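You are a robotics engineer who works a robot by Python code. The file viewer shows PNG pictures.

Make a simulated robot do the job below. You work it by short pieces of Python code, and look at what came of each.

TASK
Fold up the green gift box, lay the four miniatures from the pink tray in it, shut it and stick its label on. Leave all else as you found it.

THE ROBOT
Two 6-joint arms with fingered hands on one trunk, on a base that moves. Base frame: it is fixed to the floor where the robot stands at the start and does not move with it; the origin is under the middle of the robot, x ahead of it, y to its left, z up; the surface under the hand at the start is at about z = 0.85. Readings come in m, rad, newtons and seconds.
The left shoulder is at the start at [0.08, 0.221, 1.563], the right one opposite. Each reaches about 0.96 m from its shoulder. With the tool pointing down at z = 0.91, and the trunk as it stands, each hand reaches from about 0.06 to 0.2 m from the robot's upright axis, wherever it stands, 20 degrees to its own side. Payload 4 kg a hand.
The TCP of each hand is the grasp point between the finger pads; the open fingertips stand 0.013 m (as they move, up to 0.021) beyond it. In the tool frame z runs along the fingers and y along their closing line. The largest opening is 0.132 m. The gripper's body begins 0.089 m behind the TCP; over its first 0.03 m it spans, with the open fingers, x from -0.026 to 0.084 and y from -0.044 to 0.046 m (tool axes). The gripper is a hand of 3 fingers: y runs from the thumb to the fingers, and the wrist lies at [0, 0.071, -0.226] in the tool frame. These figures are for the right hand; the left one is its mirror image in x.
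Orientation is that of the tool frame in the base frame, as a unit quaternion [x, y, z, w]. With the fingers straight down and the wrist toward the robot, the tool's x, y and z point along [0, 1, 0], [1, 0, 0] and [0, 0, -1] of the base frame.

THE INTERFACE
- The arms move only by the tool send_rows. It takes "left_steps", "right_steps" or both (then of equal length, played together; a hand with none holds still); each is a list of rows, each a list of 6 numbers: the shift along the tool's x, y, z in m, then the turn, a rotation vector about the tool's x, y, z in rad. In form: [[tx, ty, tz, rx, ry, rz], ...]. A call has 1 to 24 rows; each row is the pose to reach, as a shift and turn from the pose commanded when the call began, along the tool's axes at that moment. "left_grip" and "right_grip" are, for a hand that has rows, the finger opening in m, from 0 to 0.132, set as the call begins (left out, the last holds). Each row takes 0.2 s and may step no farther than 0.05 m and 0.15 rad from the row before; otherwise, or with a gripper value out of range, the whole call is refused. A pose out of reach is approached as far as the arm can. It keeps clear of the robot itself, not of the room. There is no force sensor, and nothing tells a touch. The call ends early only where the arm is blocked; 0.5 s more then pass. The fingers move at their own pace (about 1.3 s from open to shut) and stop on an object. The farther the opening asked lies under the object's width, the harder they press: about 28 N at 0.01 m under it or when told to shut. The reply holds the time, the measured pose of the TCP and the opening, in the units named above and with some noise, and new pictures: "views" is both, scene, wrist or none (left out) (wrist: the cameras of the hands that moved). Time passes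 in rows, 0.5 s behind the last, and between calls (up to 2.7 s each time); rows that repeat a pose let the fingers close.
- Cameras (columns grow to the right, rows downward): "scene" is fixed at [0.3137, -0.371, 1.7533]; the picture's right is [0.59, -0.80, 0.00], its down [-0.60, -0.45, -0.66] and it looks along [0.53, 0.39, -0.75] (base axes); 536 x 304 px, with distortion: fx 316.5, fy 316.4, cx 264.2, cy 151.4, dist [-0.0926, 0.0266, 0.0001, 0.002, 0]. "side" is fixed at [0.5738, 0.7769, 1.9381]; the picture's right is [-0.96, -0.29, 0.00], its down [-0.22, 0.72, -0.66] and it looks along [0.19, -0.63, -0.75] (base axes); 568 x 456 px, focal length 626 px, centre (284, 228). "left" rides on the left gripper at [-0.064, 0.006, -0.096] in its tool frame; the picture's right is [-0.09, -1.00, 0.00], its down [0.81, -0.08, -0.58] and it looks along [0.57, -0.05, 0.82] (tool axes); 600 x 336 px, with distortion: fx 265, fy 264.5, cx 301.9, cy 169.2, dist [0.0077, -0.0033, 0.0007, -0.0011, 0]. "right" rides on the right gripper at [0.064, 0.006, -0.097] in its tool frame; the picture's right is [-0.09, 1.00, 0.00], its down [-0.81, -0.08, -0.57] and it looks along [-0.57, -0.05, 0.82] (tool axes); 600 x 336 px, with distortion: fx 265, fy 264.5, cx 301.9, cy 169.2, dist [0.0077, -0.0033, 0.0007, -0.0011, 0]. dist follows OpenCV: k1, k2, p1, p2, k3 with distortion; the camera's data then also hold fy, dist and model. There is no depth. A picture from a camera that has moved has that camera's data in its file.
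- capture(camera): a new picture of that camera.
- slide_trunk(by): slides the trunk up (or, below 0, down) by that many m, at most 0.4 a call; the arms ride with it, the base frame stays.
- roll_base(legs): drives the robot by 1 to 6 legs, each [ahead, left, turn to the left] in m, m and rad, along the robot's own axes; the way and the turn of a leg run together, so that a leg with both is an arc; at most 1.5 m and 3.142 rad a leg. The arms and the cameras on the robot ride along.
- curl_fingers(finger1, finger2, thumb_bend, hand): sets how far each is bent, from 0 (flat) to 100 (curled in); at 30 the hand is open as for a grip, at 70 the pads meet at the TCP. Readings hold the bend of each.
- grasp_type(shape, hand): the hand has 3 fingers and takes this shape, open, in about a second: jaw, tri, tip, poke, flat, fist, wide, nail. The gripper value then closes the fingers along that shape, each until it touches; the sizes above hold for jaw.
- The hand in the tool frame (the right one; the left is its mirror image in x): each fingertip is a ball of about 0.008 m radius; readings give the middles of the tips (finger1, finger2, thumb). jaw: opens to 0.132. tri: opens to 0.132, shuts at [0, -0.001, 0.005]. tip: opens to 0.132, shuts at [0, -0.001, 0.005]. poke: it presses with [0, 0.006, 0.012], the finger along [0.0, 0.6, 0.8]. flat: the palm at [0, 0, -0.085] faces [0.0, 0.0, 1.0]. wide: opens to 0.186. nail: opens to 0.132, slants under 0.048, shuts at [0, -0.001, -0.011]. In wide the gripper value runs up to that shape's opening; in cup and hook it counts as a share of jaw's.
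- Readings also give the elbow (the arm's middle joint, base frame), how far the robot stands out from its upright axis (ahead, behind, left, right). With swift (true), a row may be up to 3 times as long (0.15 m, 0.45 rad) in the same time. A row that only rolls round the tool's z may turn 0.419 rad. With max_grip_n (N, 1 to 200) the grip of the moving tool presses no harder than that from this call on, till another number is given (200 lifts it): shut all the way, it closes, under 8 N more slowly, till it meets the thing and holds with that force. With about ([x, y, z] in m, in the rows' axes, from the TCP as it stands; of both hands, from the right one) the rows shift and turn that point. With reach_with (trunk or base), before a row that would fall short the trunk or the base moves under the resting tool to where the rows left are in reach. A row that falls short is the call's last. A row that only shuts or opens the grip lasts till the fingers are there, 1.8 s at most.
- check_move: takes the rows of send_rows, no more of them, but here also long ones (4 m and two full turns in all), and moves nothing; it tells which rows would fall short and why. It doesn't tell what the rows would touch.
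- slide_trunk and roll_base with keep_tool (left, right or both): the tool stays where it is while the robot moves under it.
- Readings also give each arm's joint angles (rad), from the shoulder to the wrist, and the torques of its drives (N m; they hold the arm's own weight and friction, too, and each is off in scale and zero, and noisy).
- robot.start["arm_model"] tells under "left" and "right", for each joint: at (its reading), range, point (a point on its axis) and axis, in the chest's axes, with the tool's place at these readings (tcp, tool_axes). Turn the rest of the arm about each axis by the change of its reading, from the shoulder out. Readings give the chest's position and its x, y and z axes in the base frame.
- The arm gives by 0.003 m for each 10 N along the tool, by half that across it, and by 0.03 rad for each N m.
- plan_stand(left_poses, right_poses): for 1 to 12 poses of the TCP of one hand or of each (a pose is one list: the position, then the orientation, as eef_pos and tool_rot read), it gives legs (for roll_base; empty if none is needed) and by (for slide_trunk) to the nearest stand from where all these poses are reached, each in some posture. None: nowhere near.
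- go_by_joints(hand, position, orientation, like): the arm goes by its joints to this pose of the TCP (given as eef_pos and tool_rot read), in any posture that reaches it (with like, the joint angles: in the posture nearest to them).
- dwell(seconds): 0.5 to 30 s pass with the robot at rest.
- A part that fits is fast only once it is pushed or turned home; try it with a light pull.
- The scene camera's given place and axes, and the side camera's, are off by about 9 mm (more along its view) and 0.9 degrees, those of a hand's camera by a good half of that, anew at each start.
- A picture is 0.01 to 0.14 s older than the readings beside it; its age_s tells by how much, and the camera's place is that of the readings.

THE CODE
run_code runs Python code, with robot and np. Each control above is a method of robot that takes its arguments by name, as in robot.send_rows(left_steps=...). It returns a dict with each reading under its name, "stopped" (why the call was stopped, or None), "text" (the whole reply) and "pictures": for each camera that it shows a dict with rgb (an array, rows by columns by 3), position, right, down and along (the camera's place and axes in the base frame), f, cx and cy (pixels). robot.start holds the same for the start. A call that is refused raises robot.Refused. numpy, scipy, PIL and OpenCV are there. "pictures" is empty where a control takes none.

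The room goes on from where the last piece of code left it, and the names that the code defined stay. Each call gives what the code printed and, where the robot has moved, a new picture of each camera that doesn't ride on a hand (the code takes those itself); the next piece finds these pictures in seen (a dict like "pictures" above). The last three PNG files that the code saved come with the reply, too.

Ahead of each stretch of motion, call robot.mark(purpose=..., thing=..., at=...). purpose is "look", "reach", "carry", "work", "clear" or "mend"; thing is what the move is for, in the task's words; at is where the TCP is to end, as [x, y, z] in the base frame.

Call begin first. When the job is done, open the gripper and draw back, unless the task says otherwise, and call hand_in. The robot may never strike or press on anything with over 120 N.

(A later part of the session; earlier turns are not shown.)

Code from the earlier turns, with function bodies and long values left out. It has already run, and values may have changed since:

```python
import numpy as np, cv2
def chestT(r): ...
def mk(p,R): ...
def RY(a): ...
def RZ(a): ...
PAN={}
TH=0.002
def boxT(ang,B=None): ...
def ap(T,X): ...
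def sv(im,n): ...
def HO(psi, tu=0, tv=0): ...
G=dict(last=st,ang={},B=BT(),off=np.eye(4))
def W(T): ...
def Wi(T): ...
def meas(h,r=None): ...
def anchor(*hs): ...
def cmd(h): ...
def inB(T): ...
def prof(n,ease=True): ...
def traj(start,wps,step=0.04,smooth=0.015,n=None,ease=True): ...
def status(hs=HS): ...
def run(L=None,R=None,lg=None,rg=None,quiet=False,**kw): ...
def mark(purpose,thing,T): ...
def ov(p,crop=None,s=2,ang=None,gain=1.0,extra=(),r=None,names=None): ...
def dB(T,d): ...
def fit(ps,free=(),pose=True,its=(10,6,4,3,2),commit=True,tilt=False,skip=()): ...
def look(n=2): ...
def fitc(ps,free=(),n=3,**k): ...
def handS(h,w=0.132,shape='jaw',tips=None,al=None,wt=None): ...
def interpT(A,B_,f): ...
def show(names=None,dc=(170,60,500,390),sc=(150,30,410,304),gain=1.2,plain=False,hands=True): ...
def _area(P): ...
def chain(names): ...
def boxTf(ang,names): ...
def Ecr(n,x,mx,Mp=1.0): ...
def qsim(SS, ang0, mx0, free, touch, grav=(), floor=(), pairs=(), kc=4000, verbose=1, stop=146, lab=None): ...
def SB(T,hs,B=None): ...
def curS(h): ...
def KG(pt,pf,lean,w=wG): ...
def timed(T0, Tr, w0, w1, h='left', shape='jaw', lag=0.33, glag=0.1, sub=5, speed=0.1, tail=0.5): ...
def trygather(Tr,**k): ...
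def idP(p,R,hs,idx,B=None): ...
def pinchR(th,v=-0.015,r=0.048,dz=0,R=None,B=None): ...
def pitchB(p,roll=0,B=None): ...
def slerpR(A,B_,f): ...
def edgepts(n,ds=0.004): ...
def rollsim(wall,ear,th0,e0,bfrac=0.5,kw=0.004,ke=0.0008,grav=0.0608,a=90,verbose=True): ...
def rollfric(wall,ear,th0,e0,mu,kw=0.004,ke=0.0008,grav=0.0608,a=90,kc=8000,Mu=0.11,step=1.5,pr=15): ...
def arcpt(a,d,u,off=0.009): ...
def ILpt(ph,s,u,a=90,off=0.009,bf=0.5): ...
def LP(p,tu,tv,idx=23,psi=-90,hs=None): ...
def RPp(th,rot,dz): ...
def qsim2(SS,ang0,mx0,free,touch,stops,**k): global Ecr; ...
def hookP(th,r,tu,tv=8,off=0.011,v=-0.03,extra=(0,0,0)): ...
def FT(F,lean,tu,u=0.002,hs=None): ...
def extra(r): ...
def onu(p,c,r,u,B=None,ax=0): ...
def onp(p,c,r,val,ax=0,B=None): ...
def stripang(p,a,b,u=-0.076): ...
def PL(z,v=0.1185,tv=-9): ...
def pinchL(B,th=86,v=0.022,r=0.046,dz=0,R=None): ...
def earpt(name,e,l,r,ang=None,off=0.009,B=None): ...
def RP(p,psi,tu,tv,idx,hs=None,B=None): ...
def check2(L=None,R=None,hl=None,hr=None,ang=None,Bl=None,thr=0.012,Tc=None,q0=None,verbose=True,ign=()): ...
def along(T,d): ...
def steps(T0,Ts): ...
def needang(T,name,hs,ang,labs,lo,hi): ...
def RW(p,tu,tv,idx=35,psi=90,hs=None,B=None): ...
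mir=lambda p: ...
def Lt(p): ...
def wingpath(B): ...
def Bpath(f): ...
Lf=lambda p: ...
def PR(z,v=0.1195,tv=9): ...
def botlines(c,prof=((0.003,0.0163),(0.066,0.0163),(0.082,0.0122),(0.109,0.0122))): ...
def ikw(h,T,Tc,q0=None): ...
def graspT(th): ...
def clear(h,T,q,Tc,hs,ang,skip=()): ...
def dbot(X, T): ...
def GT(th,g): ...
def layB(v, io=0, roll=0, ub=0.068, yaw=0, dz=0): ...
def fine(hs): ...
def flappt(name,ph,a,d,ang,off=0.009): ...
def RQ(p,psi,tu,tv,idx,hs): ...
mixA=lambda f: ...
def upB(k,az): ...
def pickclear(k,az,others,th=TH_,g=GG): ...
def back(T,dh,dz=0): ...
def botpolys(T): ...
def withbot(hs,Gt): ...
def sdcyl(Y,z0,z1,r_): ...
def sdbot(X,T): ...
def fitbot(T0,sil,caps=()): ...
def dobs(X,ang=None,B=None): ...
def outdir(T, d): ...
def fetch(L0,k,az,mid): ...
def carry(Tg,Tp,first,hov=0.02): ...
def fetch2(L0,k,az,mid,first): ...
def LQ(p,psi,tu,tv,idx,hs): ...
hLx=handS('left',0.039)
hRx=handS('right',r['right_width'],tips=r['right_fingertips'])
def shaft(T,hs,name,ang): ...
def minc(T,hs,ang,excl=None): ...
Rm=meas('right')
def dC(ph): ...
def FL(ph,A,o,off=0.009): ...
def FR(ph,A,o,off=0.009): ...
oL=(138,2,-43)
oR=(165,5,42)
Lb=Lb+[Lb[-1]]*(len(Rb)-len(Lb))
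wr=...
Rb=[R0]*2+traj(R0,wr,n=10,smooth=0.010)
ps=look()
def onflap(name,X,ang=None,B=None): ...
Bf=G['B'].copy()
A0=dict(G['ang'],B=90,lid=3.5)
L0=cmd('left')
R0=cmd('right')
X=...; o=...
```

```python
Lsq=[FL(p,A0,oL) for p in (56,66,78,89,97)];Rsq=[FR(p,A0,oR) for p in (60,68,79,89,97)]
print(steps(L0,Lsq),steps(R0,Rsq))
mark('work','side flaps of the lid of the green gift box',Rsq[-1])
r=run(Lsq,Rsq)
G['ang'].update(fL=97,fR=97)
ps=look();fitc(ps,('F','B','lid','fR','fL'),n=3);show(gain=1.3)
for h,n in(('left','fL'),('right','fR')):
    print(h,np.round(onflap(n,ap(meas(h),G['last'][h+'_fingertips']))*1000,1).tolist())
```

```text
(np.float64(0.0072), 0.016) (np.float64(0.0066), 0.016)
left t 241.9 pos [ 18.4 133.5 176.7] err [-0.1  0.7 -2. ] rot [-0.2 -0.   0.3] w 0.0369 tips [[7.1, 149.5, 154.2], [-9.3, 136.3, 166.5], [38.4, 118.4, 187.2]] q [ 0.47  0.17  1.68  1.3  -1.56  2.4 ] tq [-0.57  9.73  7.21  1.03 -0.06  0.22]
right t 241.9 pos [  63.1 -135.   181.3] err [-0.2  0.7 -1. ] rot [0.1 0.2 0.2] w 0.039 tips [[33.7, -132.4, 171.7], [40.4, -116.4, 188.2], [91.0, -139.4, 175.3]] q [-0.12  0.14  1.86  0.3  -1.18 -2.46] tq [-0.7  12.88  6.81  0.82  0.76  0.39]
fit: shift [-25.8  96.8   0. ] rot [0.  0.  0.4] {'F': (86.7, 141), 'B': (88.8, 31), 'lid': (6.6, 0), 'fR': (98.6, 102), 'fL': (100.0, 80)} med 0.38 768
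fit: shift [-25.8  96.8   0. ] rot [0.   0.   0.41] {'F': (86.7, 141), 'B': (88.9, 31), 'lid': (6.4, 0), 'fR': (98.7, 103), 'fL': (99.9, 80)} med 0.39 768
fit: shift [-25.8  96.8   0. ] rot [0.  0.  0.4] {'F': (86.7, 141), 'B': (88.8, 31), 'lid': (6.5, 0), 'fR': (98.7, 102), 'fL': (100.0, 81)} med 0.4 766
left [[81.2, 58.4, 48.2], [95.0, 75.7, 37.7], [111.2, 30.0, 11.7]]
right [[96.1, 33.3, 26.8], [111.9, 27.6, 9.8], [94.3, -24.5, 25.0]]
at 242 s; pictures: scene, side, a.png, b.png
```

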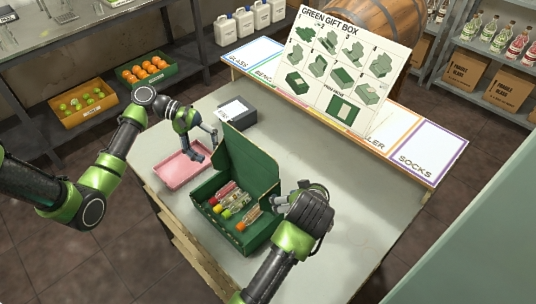

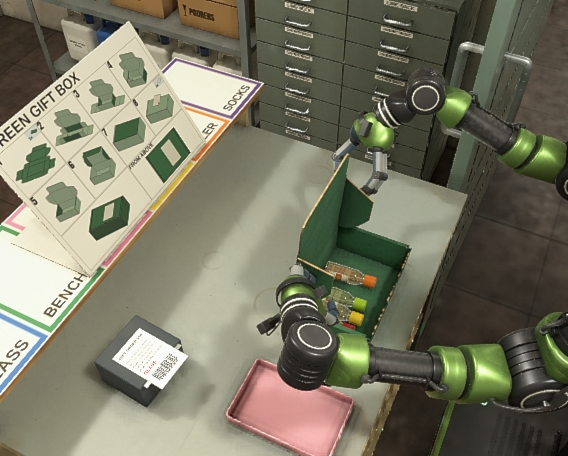

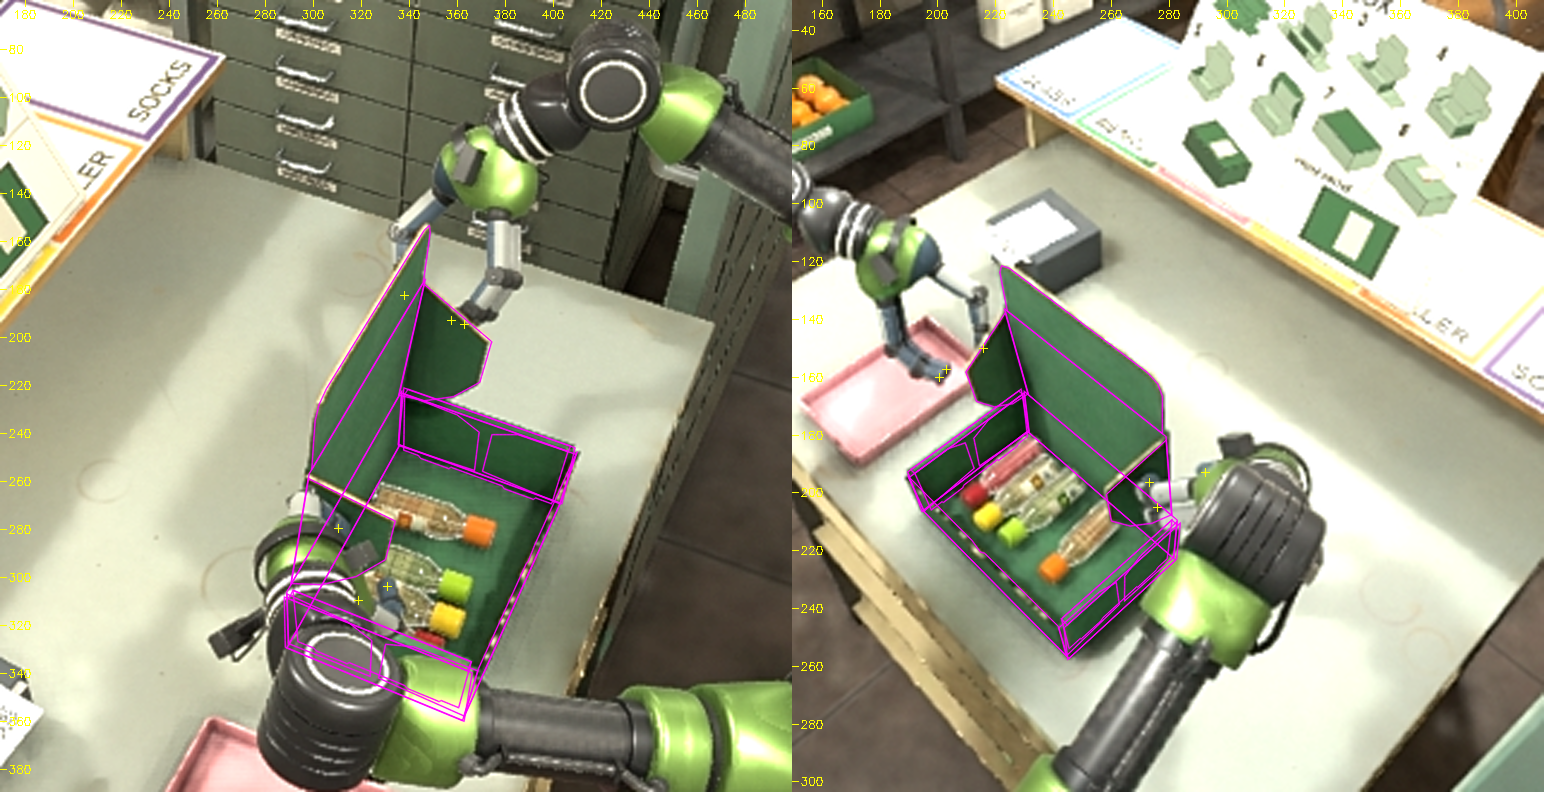

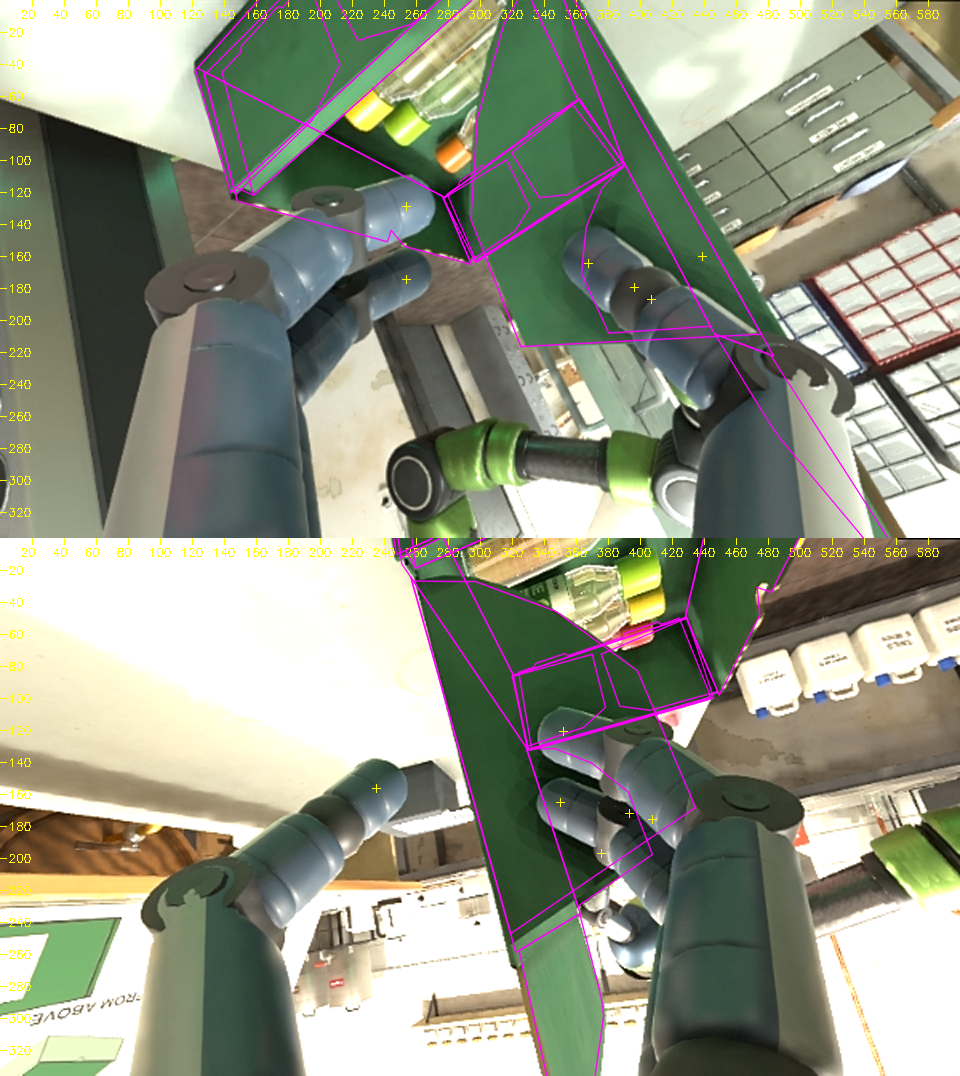

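```python
Bf=G['B'].copy();Bi=np.linalg.inv(Bf);A1=dict(G['ang']);L0=cmd('left');R0=cmd('right')
lam0=180-A1['B']-A1['lid'];HG=np.array([0.078,0,0.0795])
def swing(p,dl): # close the lid by dl degrees
    return HG+RY(-dl)@(np.array(p)-HG)
pL=ap(inB(L0),hLx[0][35,:3]);pR=ap(inB(R0),hRx[0][23,:3]);print(lam0,pL,pR,swing(pL,46))
n=10;fs=prof(n,True);lamE=38
oLe=(138,8,-43);oRe=(166,14,36)
eL=inB(L0)[:3,:3]@HO(*oL).T;eR=inB(R0)[:3,:3]@HO(*oR).T
Ld=[idP(swing(pL,f*(lam0-lamE)),eL@HO(*(np.array(oL)+f*(np.array(oLe)-oL))),hLx,35,Bf) for f in fs]
Rd=[idP(swing(pR,f*(lam0-lamE)),eR@HO(*(np.array(oR)+f*(np.array(oRe)-oR))),hRx,23,Bf) for f in fs]
AA=[dict(A1,B=90,lid=90-(lam0-f*(lam0-lamE))) for f in fs]
print(steps(L0,Ld),steps(R0,Rd))
check2(Ld,Rd,hl=hLx,hr=hRx,ang=AA,thr=0.018)
print(np.round(ap(inB(Ld[-1]),hLx[0][[11,23,35],:3])*1000),np.round(ap(inB(Rd[-1]),hRx[0][[11,23,35],:3])*1000))
```

```text
84.64751417395733 [0.0398 0.1161 0.1893] [ 0.0405 -0.1172  0.1893] [-0.0276  0.1161  0.1283]
(np.float64(0.0109), 0.012) (np.float64(0.0106), 0.022)
n 10 jointmargin {'left': (0.45, 4, 0), 'right': (0.55, 5, 0)} maxdq {'left': 0.03, 'right': 0.04} qend {'left': [0.55, -0.05, 1.74, 1.35, -1.51, 2.17], 'right': [-0.23, -0.14, 2.0, 0.05, -0.9, -2.34]}
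   l th-fL 0@9 ; r f2-fR 1@9 ; l th-lid 7@9 ; l f2-SL 15@9 ; l f2-TL 15@9 ; l f1-SL 16@9 ; l f1-TL 16@9 ; l f2-F 17@9 ; l f2-IL 17@9 ; l th-tuck 17@2 ; r f2-lid 18@9 ; LR - 217@9,th,f2
[[-61. 146.  92.]
 [-77. 131. 102.]
 [-28. 116. 127.]] [[ -33. -136.  113.]
 [ -28. -117.  128.]
 [  23. -145.  123.]]
at 242 s; pictures: none, as the robot has not moved
```

```python
mark('work','lid of the green gift box',Rd[-1])
r=run(Ld,Rd)
G['ang']=dict(AA[-1])
ps=look();fitc(ps,('F','B','lid','fR','fL','tuck'),n=3);show(gain=1.3)
print('lam',180-G['ang']['B']-G['ang']['lid'])
for h,n in(('left','fL'),('right','fR')):
    print(h,np.round(onflap(n,ap(meas(h),G['last'][h+'_fingertips']))*1000,1).tolist())
```

```text
left t 244.6 pos [-49.1 130.  113.1] err [ 0.6 -0.7 -1.8] rot [-0.1  0.1 -0. ] w 0.0384 tips [[-59.7, 145.3, 89.8], [-76.1, 130.8, 100.9], [-27.3, 115.6, 125.5]] q [ 0.56 -0.06  1.75  1.35 -1.52  2.17] tq [ 1.07  6.51  7.84  0.86 -0.03  0.09]
right t 244.6 pos [  -6.  -138.3  124.6] err [-0.8  0.3 -1.2] rot [0.2 0.2 0.2] w 0.0397 tips [[-33.6, -134.6, 110.9], [-28.2, -117.1, 126.3], [21.9, -145.4, 122.9]] q [-0.24 -0.15  2.01  0.05 -0.9  -2.34] tq [-0.22  6.03  7.44  0.1   0.67  0.15]
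fit: shift [-26.1  97.3   0. ] rot [0.   0.   0.27] {'F': (86.1, 132), 'B': (91.9, 1), 'lid': (53.0, 19), 'fR': (100.4, 46), 'fL': (104.5, 53), 'tuck': (-10.7, 62)} med 0.49 477
fit: shift [-26.2  97.6   0. ] rot [0.   0.   0.25] {'F': (86.2, 130), 'B': (91.5, 1), 'lid': (54.0, 42), 'fR': (100.0, 56), 'fL': (99.9, 53), 'tuck': (-11.4, 62)} med 0.47 518
fit: shift [-26.2  97.6   0. ] rot [0.   0.   0.24] {'F': (86.1, 130), 'B': (91.5, 1), 'lid': (54.0, 42), 'fR': (100.2, 55), 'fL': (99.9, 52), 'tuck': (-11.6, 60)} med 0.47 513
lam 34.47760725737843
left [[118.2, 61.9, 44.1], [137.8, 64.5, 29.9], [111.5, 19.9, 6.8]]
right [[107.9, 31.2, 29.9], [112.2, 18.8, 10.0], [68.9, -11.4, 33.1]]
at 245 s; pictures: scene, side, a.png, b.png
```

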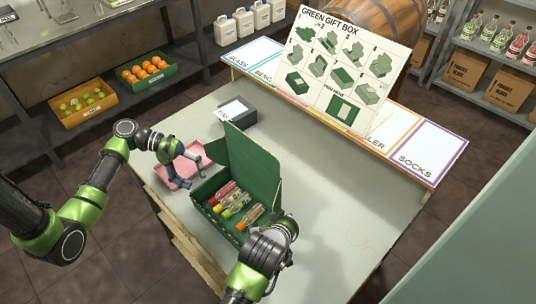

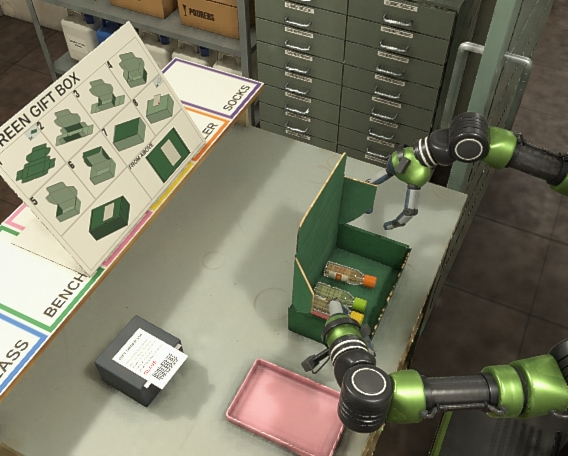

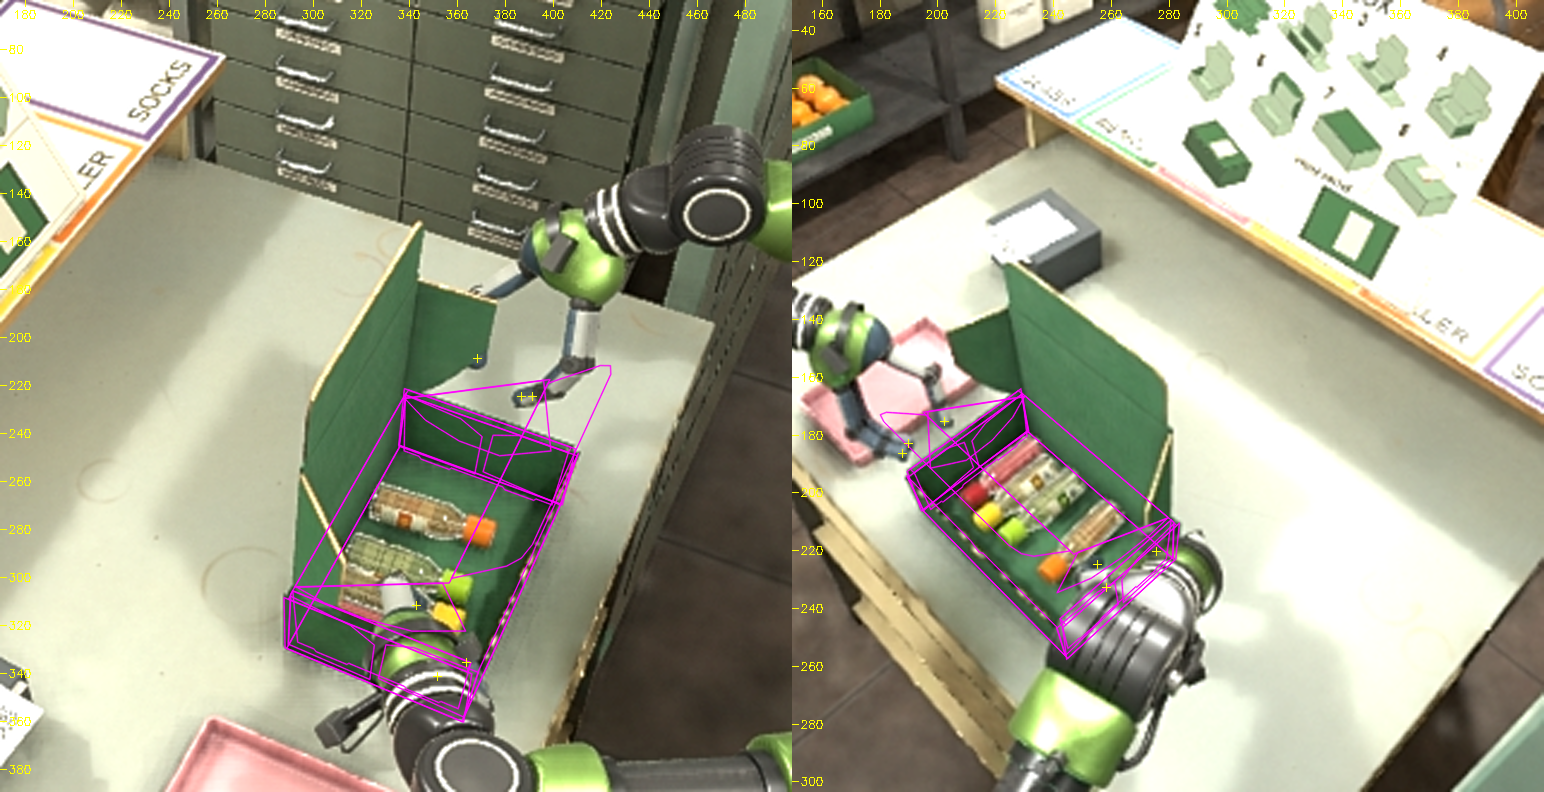

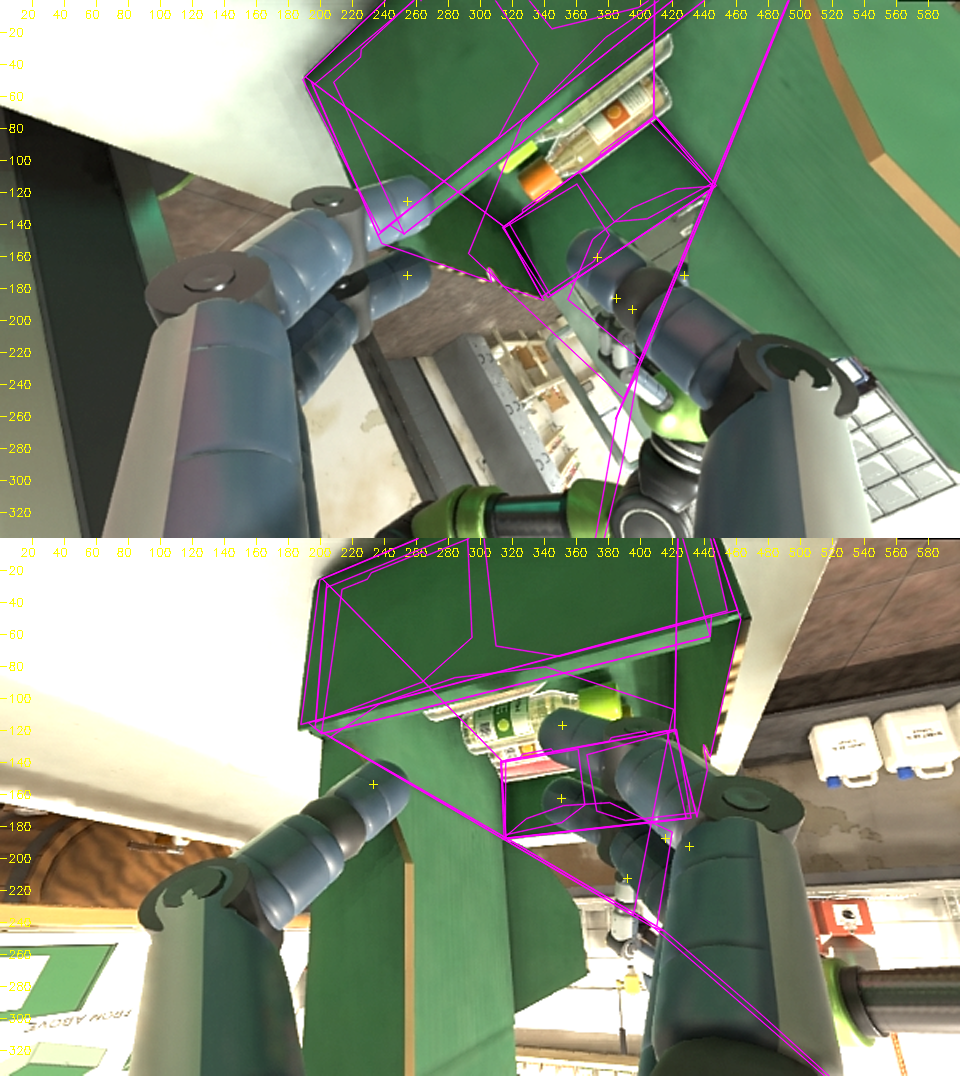

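```python
G['ang']=dict(A1,B=89.5,lid=3.0,fL=52,fR=57,tuck=-3.5);G['B']=Bf.copy()
ps=look(3);fitc(ps,('F','B','lid','fR','fL','tuck'),n=3);show(gain=1.3)
print('lam',180-G['ang']['B']-G['ang']['lid'],TH)
for c in('left','right','side','scene'):
    print(c,end=' ');fit([G['ps'][c]],('lid','fR','fL','tuck'),commit=False)
```

```text
fit: shift [-25.9  96.7   0. ] rot [0.   0.   0.39] {'F': (86.2, 147), 'B': (90.9, 60), 'lid': (1.5, 0), 'fR': (64.6, 121), 'fL': (51.9, 131), 'tuck': (-0.1, 87)} med 0.37 961
fit: shift [-25.9  96.7   0. ] rot [0.   0.   0.38] {'F': (86.2, 147), 'B': (90.9, 60), 'lid': (1.5, 0), 'fR': (64.5, 121), 'fL': (52.0, 132), 'tuck': (-0.1, 87)} med 0.36 961
fit: shift [-25.9  96.7   0. ] rot [0.   0.   0.38] {'F': (86.2, 147), 'B': (90.9, 61), 'lid': (1.5, 0), 'fR': (64.6, 121), 'fL': (52.0, 131), 'tuck': (-0.1, 87)} med 0.37 964
lam 87.64930883588723 0.002
left fit: shift [-26.5  95.2   0. ] rot [0.   0.   0.72] {'lid': (1.6, 0), 'fR': (95.2, 26), 'fL': (50.1, 6), 'tuck': (0.4, 7)} med 0.29 220
right fit: shift [-25.9 100.8   0. ] rot [ 0.    0.   -0.21] {'lid': (1.6, 0), 'fR': (60.8, 14), 'fL': (55.9, 40), 'tuck': (-0.2, 4)} med 0.24 184
side fit: shift [-25.2  96.7   0. ] rot [0.   0.   0.41] {'lid': (1.2, 0), 'fR': (67.7, 43), 'fL': (51.2, 43), 'tuck': (1.5, 38)} med 0.25 312
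scene fit: shift [-26.   96.8   0. ] rot [0.   0.   0.67] {'lid': (0.7, 0), 'fR': (62.2, 37), 'fL': (53.6, 42), 'tuck': (1.4, 38)} med 0.29 291
at 245 s; pictures: a.png, b.png
```

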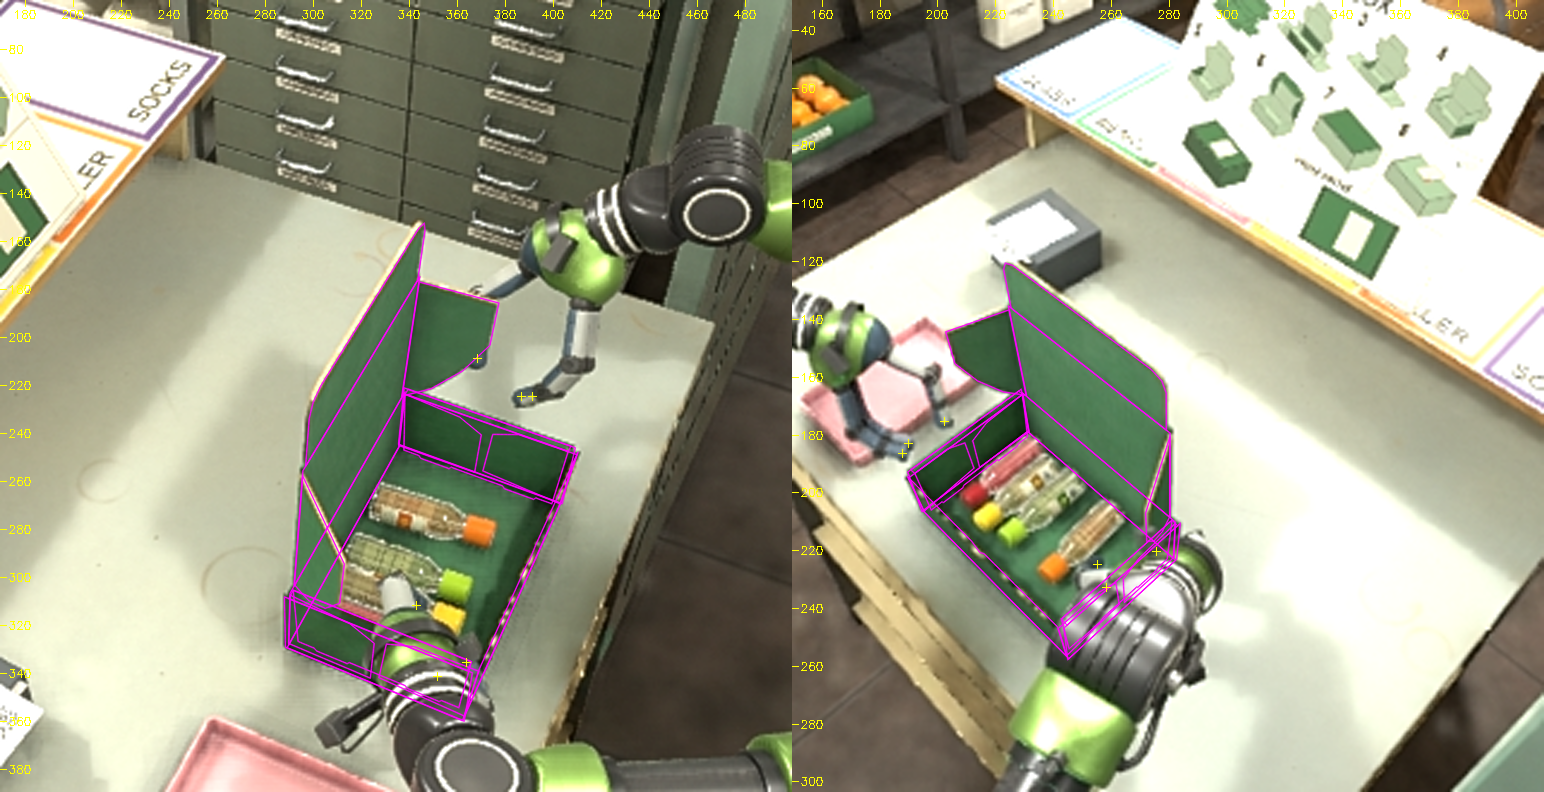

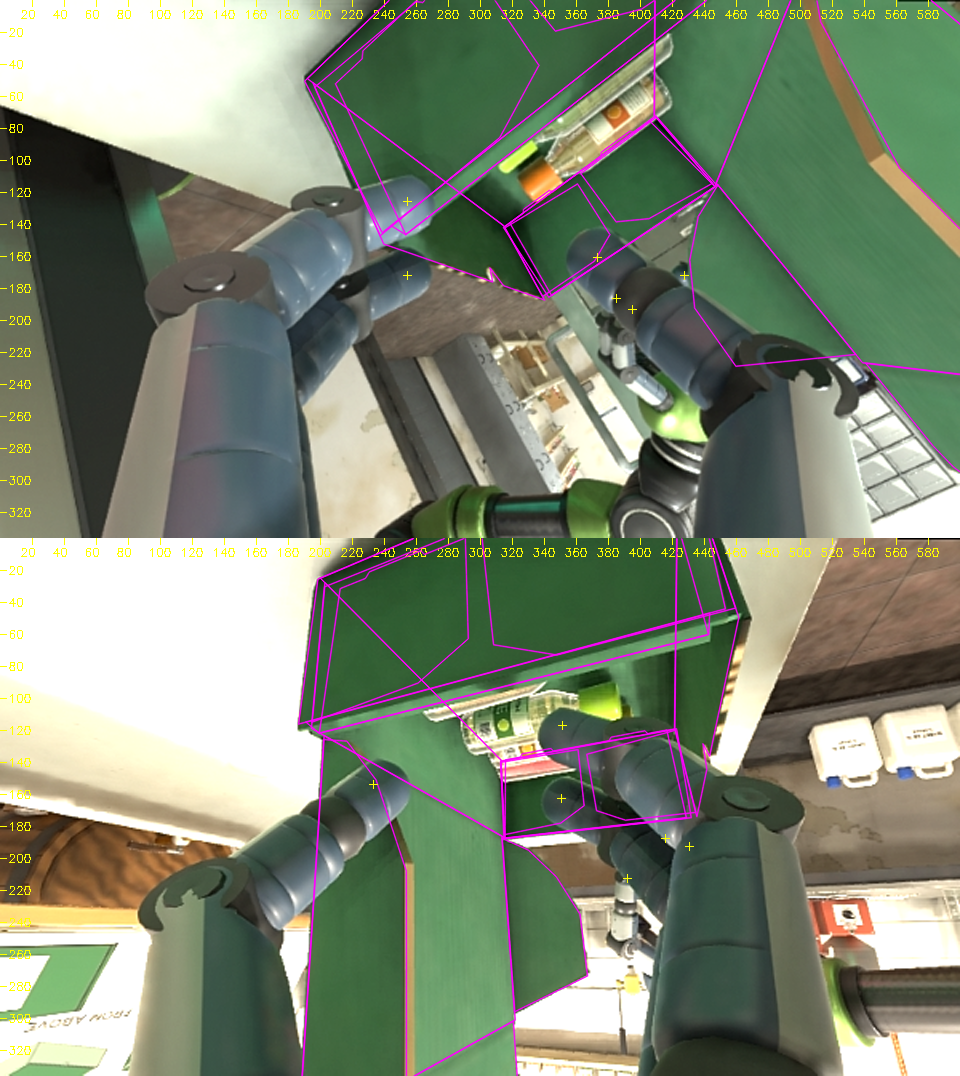

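```python
Bf=G['B'].copy();Bi=np.linalg.inv(Bf);A2=dict(G['ang']);anchor();L0=cmd('left');R0=cmd('right')
lam0=180-A2['B']-A2['lid']
def AL(lam,**k): return dict(A2,lid=180-A2['B']-lam,**k)
def flapT(name,A): return boxTf(A,chain([name]))[name]
def pinchL(lam,ph,a,d,beta,backoff=0,off=0):
    T=flapT('fL',AL(lam,fL=ph));ah=T[:3,0];dh=T[:3,1];n=-T[:3,2];b=np.radians(beta)
    z=-(np.cos(b)*ah+np.sin(b)*dh);R=np.c_[np.cross(n,z),n,z]
    p=ap(T,[0.157+a,0.1115+d,-off])
    return Bf@mk(p-z*(0.005+backoff),R)   # p = middle between the tips
hL0=fine(handS('left',0.002));hL4=fine(handS('left',0.039));hL6=fine(handS('left',0.06))
print(np.round(hL0[0][:36]*1000)[[0,4,7,11,24,28,31,35]].tolist())
for a,d,beta in((0.098,0.052,50),(0.102,0.050,46),(0.10,0.048,50)):
    print('---',a,d,beta)
    lams=np.linspace(lam0,46,8)
    Ld=[pinchL(l,95,a,d,beta) for l in lams]
    La=traj(L0,[pinchL(lam0,55,a,d,beta,0.04),pinchL(lam0,55,a,d,beta),Ld[0]],n=12)
    q=check2(La,hl=hL4,verbose=False)
    q=check2(Ld,hl=hL0,ang=[AL(l,fL=95,fR=97) for l in lams],thr=0.025,q0=q,ign=[('r',k) for k in PAN])
    for th in(60,90,100,107):
        X=ap(Ld[-1],hL0[0][:,:3]);print(th,round((dobs(X,AL(46,fL=95,fR=97,tuck=th),Bf)['tuck']-hL0[0][:,3]).min()*1000),end='; ')
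    print()
print(np.round(Wi(Ld[-1])[:3,3],3),G['last']['chest_pos'] if 'chest_pos' in G['last'] else [k for k in G['last'] if 'chest' in k])
print(np.round(inB(W(chestT(G['last'])))[:3,3],3))
```

```text
[[-12.0, 25.0, -88.0, 10.0], [-12.0, 41.0, -41.0, 10.0], [-12.0, 25.0, -13.0, 10.0], [-12.0, 9.0, 5.0, 8.0], [0.0, -24.0, -88.0, 10.0], [0.0, -43.0, -39.0, 10.0], [0.0, -24.0, -17.0, 10.0], [0.0, -10.0, 4.0, 8.0]]
--- 0.098 0.052 50
n 8 jointmargin {'left': (0.42, 2, 0), 'right': (0.58, 2, 7)} maxdq {'left': 0.28, 'right': 0.0} qend {'left': [0.22, -0.42, 1.61, 1.98, -0.96, -0.54], 'right': [-0.23, -0.14, 1.99, 0.05, -0.9, -2.35]}
   l f2-fL -0@7 ; l f1-fL -0@4 ; l th-fL 1@6 ; l f2-SL 11@7 ; l f2-TL 11@7 ; l f2-IL 11@7 ; l f2-F 14@7 ; l f2-eFL 15@7 ; l th-F 21@7 ; LR - 163@5,th,f2
60 32; 90 15; 100 5; 107 1; 
--- 0.102 0.05 46
n 8 jointmargin {'left': (0.41, 2, 0), 'right': (0.58, 2, 7)} maxdq {'left': 0.27, 'right': 0.0} qend {'left': [0.23, -0.45, 1.69, 1.88, -0.93, -0.4], 'right': [-0.23, -0.14, 1.99, 0.05, -0.9, -2.35]}
   l f1-fL -0@7 ; l f2-fL -0@7 ; l th-fL 1@6 ; l f2-TL 16@7 ; l f2-IL 16@7 ; l f2-SL 16@7 ; l f2-eFL 20@7 ; l f2-F 21@7 ; LR - 164@6,th,f2
60 32; 90 7; 100 -2; 107 -5; 
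--- 0.1 0.048 50
n 8 jointmargin {'left': (0.42, 2, 0), 'right': (0.58, 2, 7)} maxdq {'left': 0.28, 'right': 0.0} qend {'left': [0.22, -0.42, 1.62, 1.97, -0.96, -0.53], 'right': [-0.23, -0.14, 1.99, 0.05, -0.9, -2.35]}
   l f1-fL -0@4 ; l f2-fL -0@2 ; l th-fL 1@0 ; l f2-SL 15@7 ; l f2-TL 15@7 ; l f2-IL 15@7 ; l f2-F 17@7 ; l f2-eFL 19@7 ; l th-F 25@7 ; LR - 163@5,th,f2
60 31; 90 11; 100 2; 107 -3; 
[0.657 0.125 0.967] ['chest position', 'chest axes']
[-0.518 -0.1    0.615]
at 245 s; pictures: none, as the robot has not moved
```

```python
aP,dP,bP=0.098,0.050,56
PF=pinchL(lam0,95,aP,dP,bP);RF=inB(PF)[:3,:3];print(np.round(RF,2),np.round(inB(PF)[:3,3],3))
tipsF=lambda T,hs:np.round(ap(inB(T),hs[0][[11,23,35],:3])*1000).tolist()
def fingersAt(p,R): return idP(p,R,hL4,[11,23],Bf)
w1=interpT(L0,fingersAt((-0.012,0.180,0.195),RF),0.5);w1=dB(w1,(-0.012,0,0.006))
wl=[w1,fingersAt((-0.006,0.181,0.192),RZ(-8)@RF),fingersAt((0.034,0.162,0.177),RZ(-8)@RF),fingersAt((0.030,0.148,0.176),RZ(-4)@RF),PF]
La=traj(L0,wl,n=17,smooth=0.008)
oR=(165,5,42);A0=dict(A2)
wr=[dB(R0,(0.002,-0.026,0.008)),RQ((0.004,-0.182,0.165),166,9,40,23,hRx),RQ((0.034,-0.168,0.188),165,5,42,23,hRx),FR(60,A0,oR,0.010),FR(74,A0,oR),FR(87,A0,oR),FR(97,A0,oR)]
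Ra=traj(R0,wr,n=17,smooth=0.008)
print(steps(L0,La),steps(R0,Ra))
def flapneed(name,T,hs,rest,sel):
    X=ap(T,hs[0][sel,:3]);r=hs[0][sel,3]
    for ph in range(rest,115):
        if (dobs(X,dict(A2,**{name:ph}),Bf)[name]-r).min()>-0.0003: return ph
    return -1
AA=[dict(A2,fL=flapneed('fL',l,hL4,52,slice(None)),fR=flapneed('fR',r_,hRx,56,slice(None))) for l,r_ in zip(La,Ra)]
for l,r_,A in zip(La,Ra,AA): print(tipsF(l,hL4),A['fL'],tipsF(r_,hRx),A['fR'])
q=check2(La,Ra,hl=hL4,hr=hRx,ang=AA,thr=0.02)
```

```text
[[-0.52 -0.09  0.85]
 [-0.05  1.    0.07]
 [-0.85 -0.   -0.52]] [0.019 0.107 0.178]
(np.float64(0.0376), 0.12) (np.float64(0.0109), 0.024)
[[-59.0, 147.0, 94.0], [-75.0, 133.0, 103.0], [-28.0, 116.0, 129.0]] 52 [[-33.0, -141.0, 114.0], [-28.0, -123.0, 128.0], [23.0, -151.0, 124.0]] 56
[[-56.0, 151.0, 102.0], [-73.0, 136.0, 109.0], [-28.0, 116.0, 137.0]] 52 [[-32.0, -151.0, 117.0], [-27.0, -133.0, 132.0], [24.0, -161.0, 127.0]] 56
[[-53.0, 155.0, 111.0], [-71.0, 140.0, 114.0], [-29.0, 116.0, 144.0]] 52 [[-30.0, -161.0, 121.0], [-25.0, -143.0, 136.0], [26.0, -171.0, 131.0]] 56
[[-50.0, 159.0, 119.0], [-69.0, 144.0, 120.0], [-29.0, 116.0, 151.0]] 52 [[-25.0, -170.0, 127.0], [-20.0, -151.0, 141.0], [31.0, -179.0, 135.0]] 56
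[[-47.0, 162.0, 128.0], [-66.0, 148.0, 127.0], [-30.0, 116.0, 157.0]] 52 [[-20.0, -177.0, 132.0], [-14.0, -159.0, 147.0], [37.0, -186.0, 140.0]] 56
[[-44.0, 165.0, 138.0], [-63.0, 151.0, 133.0], [-30.0, 117.0, 164.0]] 52 [[-14.0, -184.0, 138.0], [-8.0, -166.0, 153.0], [43.0, -193.0, 145.0]] 56
[[-42.0, 168.0, 147.0], [-61.0, 155.0, 140.0], [-31.0, 117.0, 170.0]] 52 [[-8.0, -192.0, 144.0], [-2.0, -174.0, 159.0], [49.0, -199.0, 150.0]] 56
[[-36.0, 171.0, 155.0], [-55.0, 159.0, 145.0], [-29.0, 118.0, 174.0]] 52 [[-0.0, -197.0, 151.0], [5.0, -179.0, 166.0], [57.0, -204.0, 156.0]] 56
[[-29.0, 173.0, 162.0], [-48.0, 163.0, 150.0], [-26.0, 119.0, 177.0]] 52 [[8.0, -195.0, 157.0], [14.0, -177.0, 172.0], [65.0, -202.0, 161.0]] 56
[[-23.0, 175.0, 170.0], [-41.0, 167.0, 156.0], [-23.0, 119.0, 181.0]] 52 [[16.0, -191.0, 164.0], [22.0, -174.0, 179.0], [74.0, -197.0, 167.0]] 56
[[-17.0, 177.0, 177.0], [-34.0, 171.0, 161.0], [-20.0, 121.0, 184.0]] 52 [[24.0, -186.0, 169.0], [30.0, -169.0, 185.0], [82.0, -192.0, 171.0]] 56
[[-11.0, 178.0, 185.0], [-27.0, 174.0, 167.0], [-17.0, 122.0, 187.0]] 52 [[30.0, -178.0, 173.0], [36.0, -161.0, 188.0], [88.0, -184.0, 174.0]] 56
[[-6.0, 180.0, 193.0], [-20.0, 178.0, 174.0], [-14.0, 124.0, 190.0]] 52 [[35.0, -169.0, 174.0], [41.0, -151.0, 189.0], [93.0, -174.0, 175.0]] 56
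[[-0.0, 180.0, 200.0], [-13.0, 180.0, 180.0], [-10.0, 125.0, 192.0]] 52 [[38.0, -158.0, 175.0], [44.0, -141.0, 190.0], [95.0, -164.0, 176.0]] 57
[[33.0, 165.0, 190.0], [20.0, 165.0, 170.0], [23.0, 110.0, 181.0]] 52 [[37.0, -147.0, 175.0], [43.0, -130.0, 190.0], [95.0, -153.0, 176.0]] 73
[[34.0, 145.0, 186.0], [21.0, 145.0, 166.0], [29.0, 89.0, 177.0]] 66 [[35.0, -139.0, 175.0], [41.0, -122.0, 190.0], [93.0, -144.0, 176.0]] 88
[[27.0, 135.0, 185.0], [15.0, 133.0, 165.0], [25.0, 79.0, 176.0]] 52 [[35.0, -134.0, 175.0], [41.0, -117.0, 190.0], [93.0, -140.0, 176.0]] 97
n 17 jointmargin {'left': (0.4, 2, 12), 'right': (0.41, 5, 7)} maxdq {'left': 0.18, 'right': 0.05} qend {'left': [0.15, -0.29, 2.12, 0.9, -1.06, 0.98], 'right': [-0.12, 0.16, 1.84, 0.29, -1.17, -2.45]}
   r f2-fR -0@13 ; l f2-fL -0@15 ; l f1-fL 1@16 ; r th-fR 1@0 ; r f1-fR 11@13 ; l f2-SL 17@0 ; l f2-TL 17@0 ; l f1-SL 19@0 ; l f1-TL 19@0 ; l f2-IL 19@0 ; l f2-F 19@0 ; LR - 158@16,th,f2
at 245 s; pictures: none, as the robot has not moved
```

```python
P1=fingersAt((-0.010,0.180,0.190),RZ(-8)@RF)
La=traj(L0,[w1,P1],n=12,smooth=0.008,ease=False)+[fingersAt((0.008,0.176,0.186),RZ(-8)@RF),fingersAt((0.024,0.168,0.181),RZ(-8)@RF),fingersAt((0.033,0.158,0.177),RZ(-7)@RF),fingersAt((0.031,0.148,0.176),RZ(-4)@RF),fingersAt((0.025,0.139,0.1755),RZ(-1.5)@RF),PF]
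Ra=traj(R0,wr,n=18,smooth=0.008)
print(steps(L0,La),steps(R0,Ra))
check2(La[:15],Ra[:15],hl=hL4,hr=hRx,ang=dict(A2,fL=52,fR=56),thr=0.012)
mark('mend','left flap of the lid of the green gift box',La[-1])
r=run(La,Ra)
G['ang'].update(fL=76,fR=97,lid=3)
ps=look();fitc(ps,('F','B','lid','fR','fL','tuck'),n=3);show(gain=1.3)
print('lam',180-G['ang']['B']-G['ang']['lid'])
for h,n in(('left','fL'),('right','fR')):
    print(h,np.round(onflap(n,ap(meas(h),G['last'][h+'_fingertips']))*1000,1).tolist())
```

```text
(np.float64(0.0189), 0.137) (np.float64(0.0102), 0.023)
n 15 jointmargin {'left': (0.39, 2, 9), 'right': (0.41, 5, 8)} maxdq {'left': 0.15, 'right': 0.04} qend {'left': [0.3, -0.22, 2.07, 1.03, -1.29, 0.83], 'right': [-0.07, 0.16, 1.84, 0.33, -1.18, -2.5]}
   r f2-fR -2@14 ; l f2-fL -1@14 ; r th-fR 1@0 ; l f1-fL 6@14 ; r f1-fR 9@14 ; LR - 208@14,th,f2
left t 248.9 pos [ 18.7 107.1 178. ] err [-0.6  0.4  0. ] rot [ 0.   0.1 -0.2] w 0.0382 tips [[27.2, 134.6, 185.9], [15.0, 135.9, 164.8], [24.4, 78.9, 176.3]] q [ 0.15 -0.31  2.15  0.9  -1.07  0.98] tq [ 0.54  2.74  8.7   0.7   0.49 -0.12]
right t 248.9 pos [  63.9 -136.7  181.2] err [-0.5 -1.1 -1.8] rot [ 0.  -0.2  0.2] w 0.0388 tips [[34.5, -134.2, 171.4], [42.5, -119.7, 189.6], [93.3, -140.8, 174.8]] q [-0.12  0.14  1.87  0.29 -1.17 -2.45] tq [-1.06 11.05  6.72  0.72  0.52  0.3 ]
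fit: shift [-25.1  98.1   0. ] rot [0.  0.  1.3] {'F': (85.6, 107), 'B': (89.8, 43), 'lid': (3.3, 0), 'fR': (93.4, 106), 'fL': (77.2, 112), 'tuck': (-0.3, 82)} med 0.38 869
fit: shift [-24.9  98.    0. ] rot [0.   0.   1.39] {'F': (85.5, 106), 'B': (89.4, 43), 'lid': (4.1, 0), 'fR': (93.6, 106), 'fL': (76.8, 112), 'tuck': (-1.1, 82)} med 0.39 863
fit: shift [-25.  98.   0.] rot [0.  0.  1.4] {'F': (85.6, 107), 'B': (89.3, 43), 'lid': (4.2, 0), 'fR': (93.5, 104), 'fL': (76.8, 112), 'tuck': (-1.2, 82)} med 0.4 865
lam 86.44097160279617
left [[109.4, 47.8, 10.7], [89.0, 61.2, 9.1], [100.0, 39.4, -44.5]]
right [[94.7, 40.9, 27.1], [112.4, 32.5, 12.2], [94.5, -18.2, 31.1]]
at 249 s; pictures: scene, side, a.png, b.png
```

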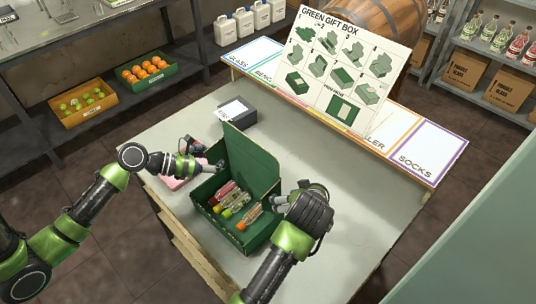

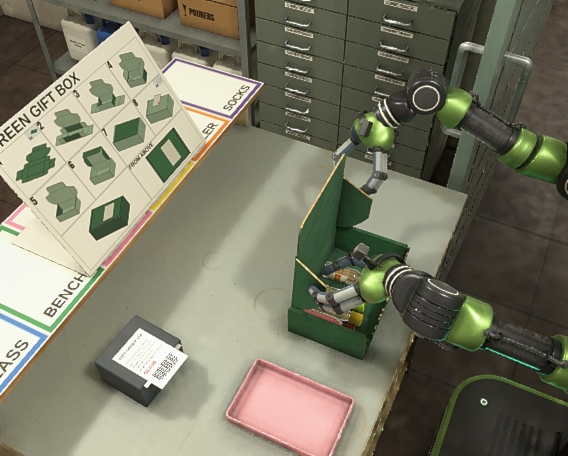

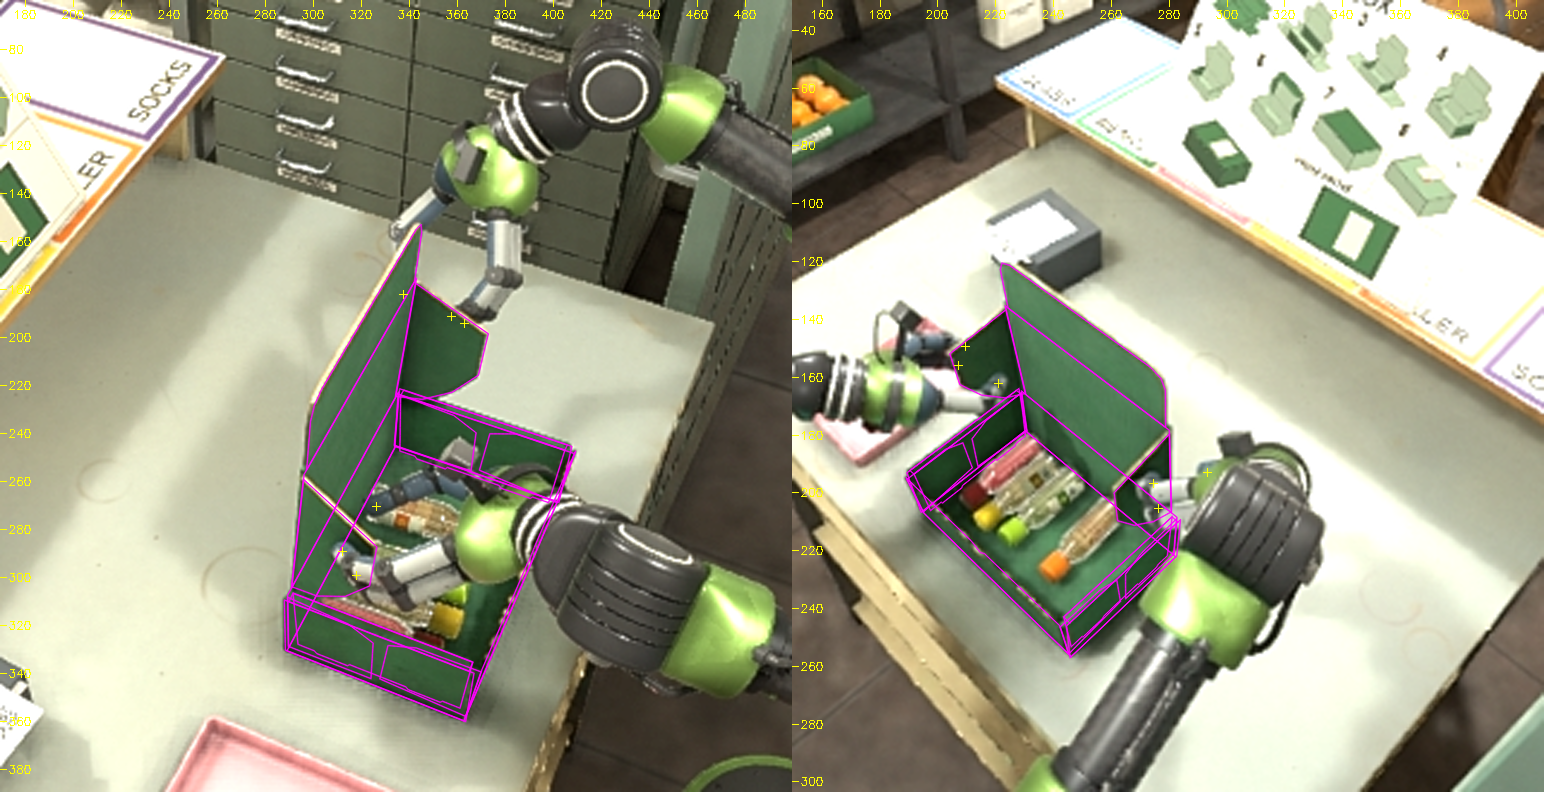

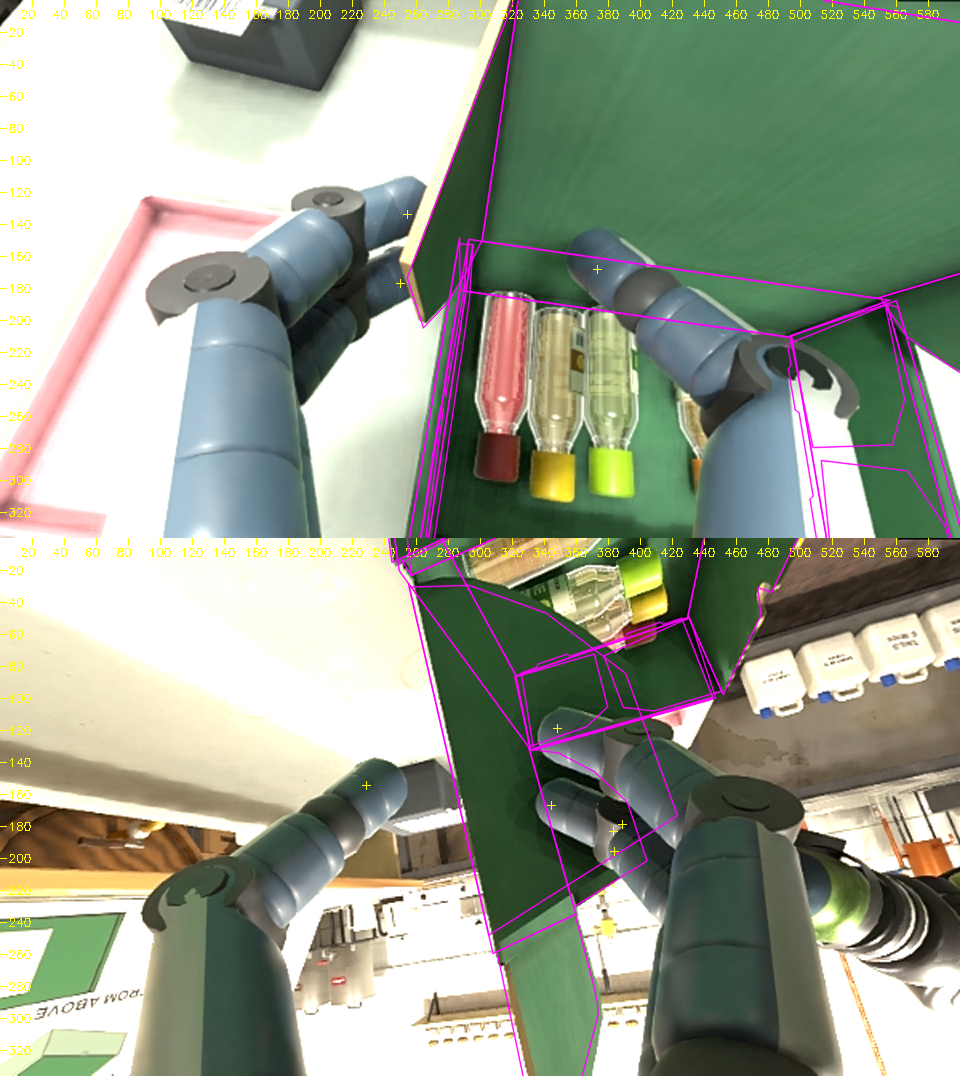

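```python
mark('reach','left flap of the lid of the green gift box',cmd('left'))
r=run(L=[cmd('left')],lg=0.0,max_grip_n=200);status(('right',))
G['ang'].update(fL=96)
ps=look();fitc(ps,('F','B','lid','fR','fL','tuck'),n=3);show(gain=1.3)
print('lam',180-G['ang']['B']-G['ang']['lid'])
for h,n in(('left','fL'),('right','fR')):
    print(h,np.round(onflap(n,ap(meas(h),G['last'][h+'_fingertips']))*1000,1).tolist())
```

```text
left t 251.7 pos [ 20.8 105.8 178.6] err [0.7 0.6 0.6] rot [ 0.1  0.1 -0.1] w 0.0121 tips [[29.0, 122.9, 187.1], [16.2, 122.8, 167.4], [18.7, 108.7, 179.6]] q [ 0.15 -0.31  2.15  0.9  -1.07  0.98] tq [-0.43  3.6   9.25  0.95  0.4  -0.17]
right t 251.7 pos [  59.8 -137.7  182.8] err [-1.1  0.4 -0.2] rot [ 0.  -0.2  0.2] w 0.0392 tips [[30.5, -134.6, 173.0], [35.1, -118.3, 190.3], [89.2, -142.3, 176.4]] q [-0.12  0.14  1.87  0.29 -1.17 -2.45] tq [-0.9  11.5   6.42  0.62  0.56  0.22]
fit: shift [-24.6  98.7   0. ] rot [0.   0.   1.74] {'F': (85.2, 110), 'B': (91.0, 38), 'lid': (2.4, 0), 'fR': (96.1, 106), 'fL': (90.9, 96), 'tuck': (-0.7, 83)} med 0.45 842
fit: shift [-24.6  98.8   0. ] rot [0.   0.   1.73] {'F': (85.2, 111), 'B': (91.1, 38), 'lid': (2.2, 0), 'fR': (96.0, 106), 'fL': (91.2, 97), 'tuck': (-0.5, 83)} med 0.45 846
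fit: shift [-24.6  98.8   0. ] rot [0.   0.   1.73] {'F': (85.2, 112), 'B': (91.0, 38), 'lid': (2.4, 0), 'fR': (96.0, 106), 'fL': (91.4, 96), 'tuck': (-0.6, 83)} med 0.46 847
lam 86.61084536671724
left [[110.2, 41.1, 11.5], [91.4, 55.0, 11.8], [103.4, 52.3, -2.4]]
right [[96.2, 39.5, 28.3], [113.2, 35.5, 11.5], [96.1, -19.8, 30.1]]
at 252 s; pictures: scene, side, a.png, b.png
```

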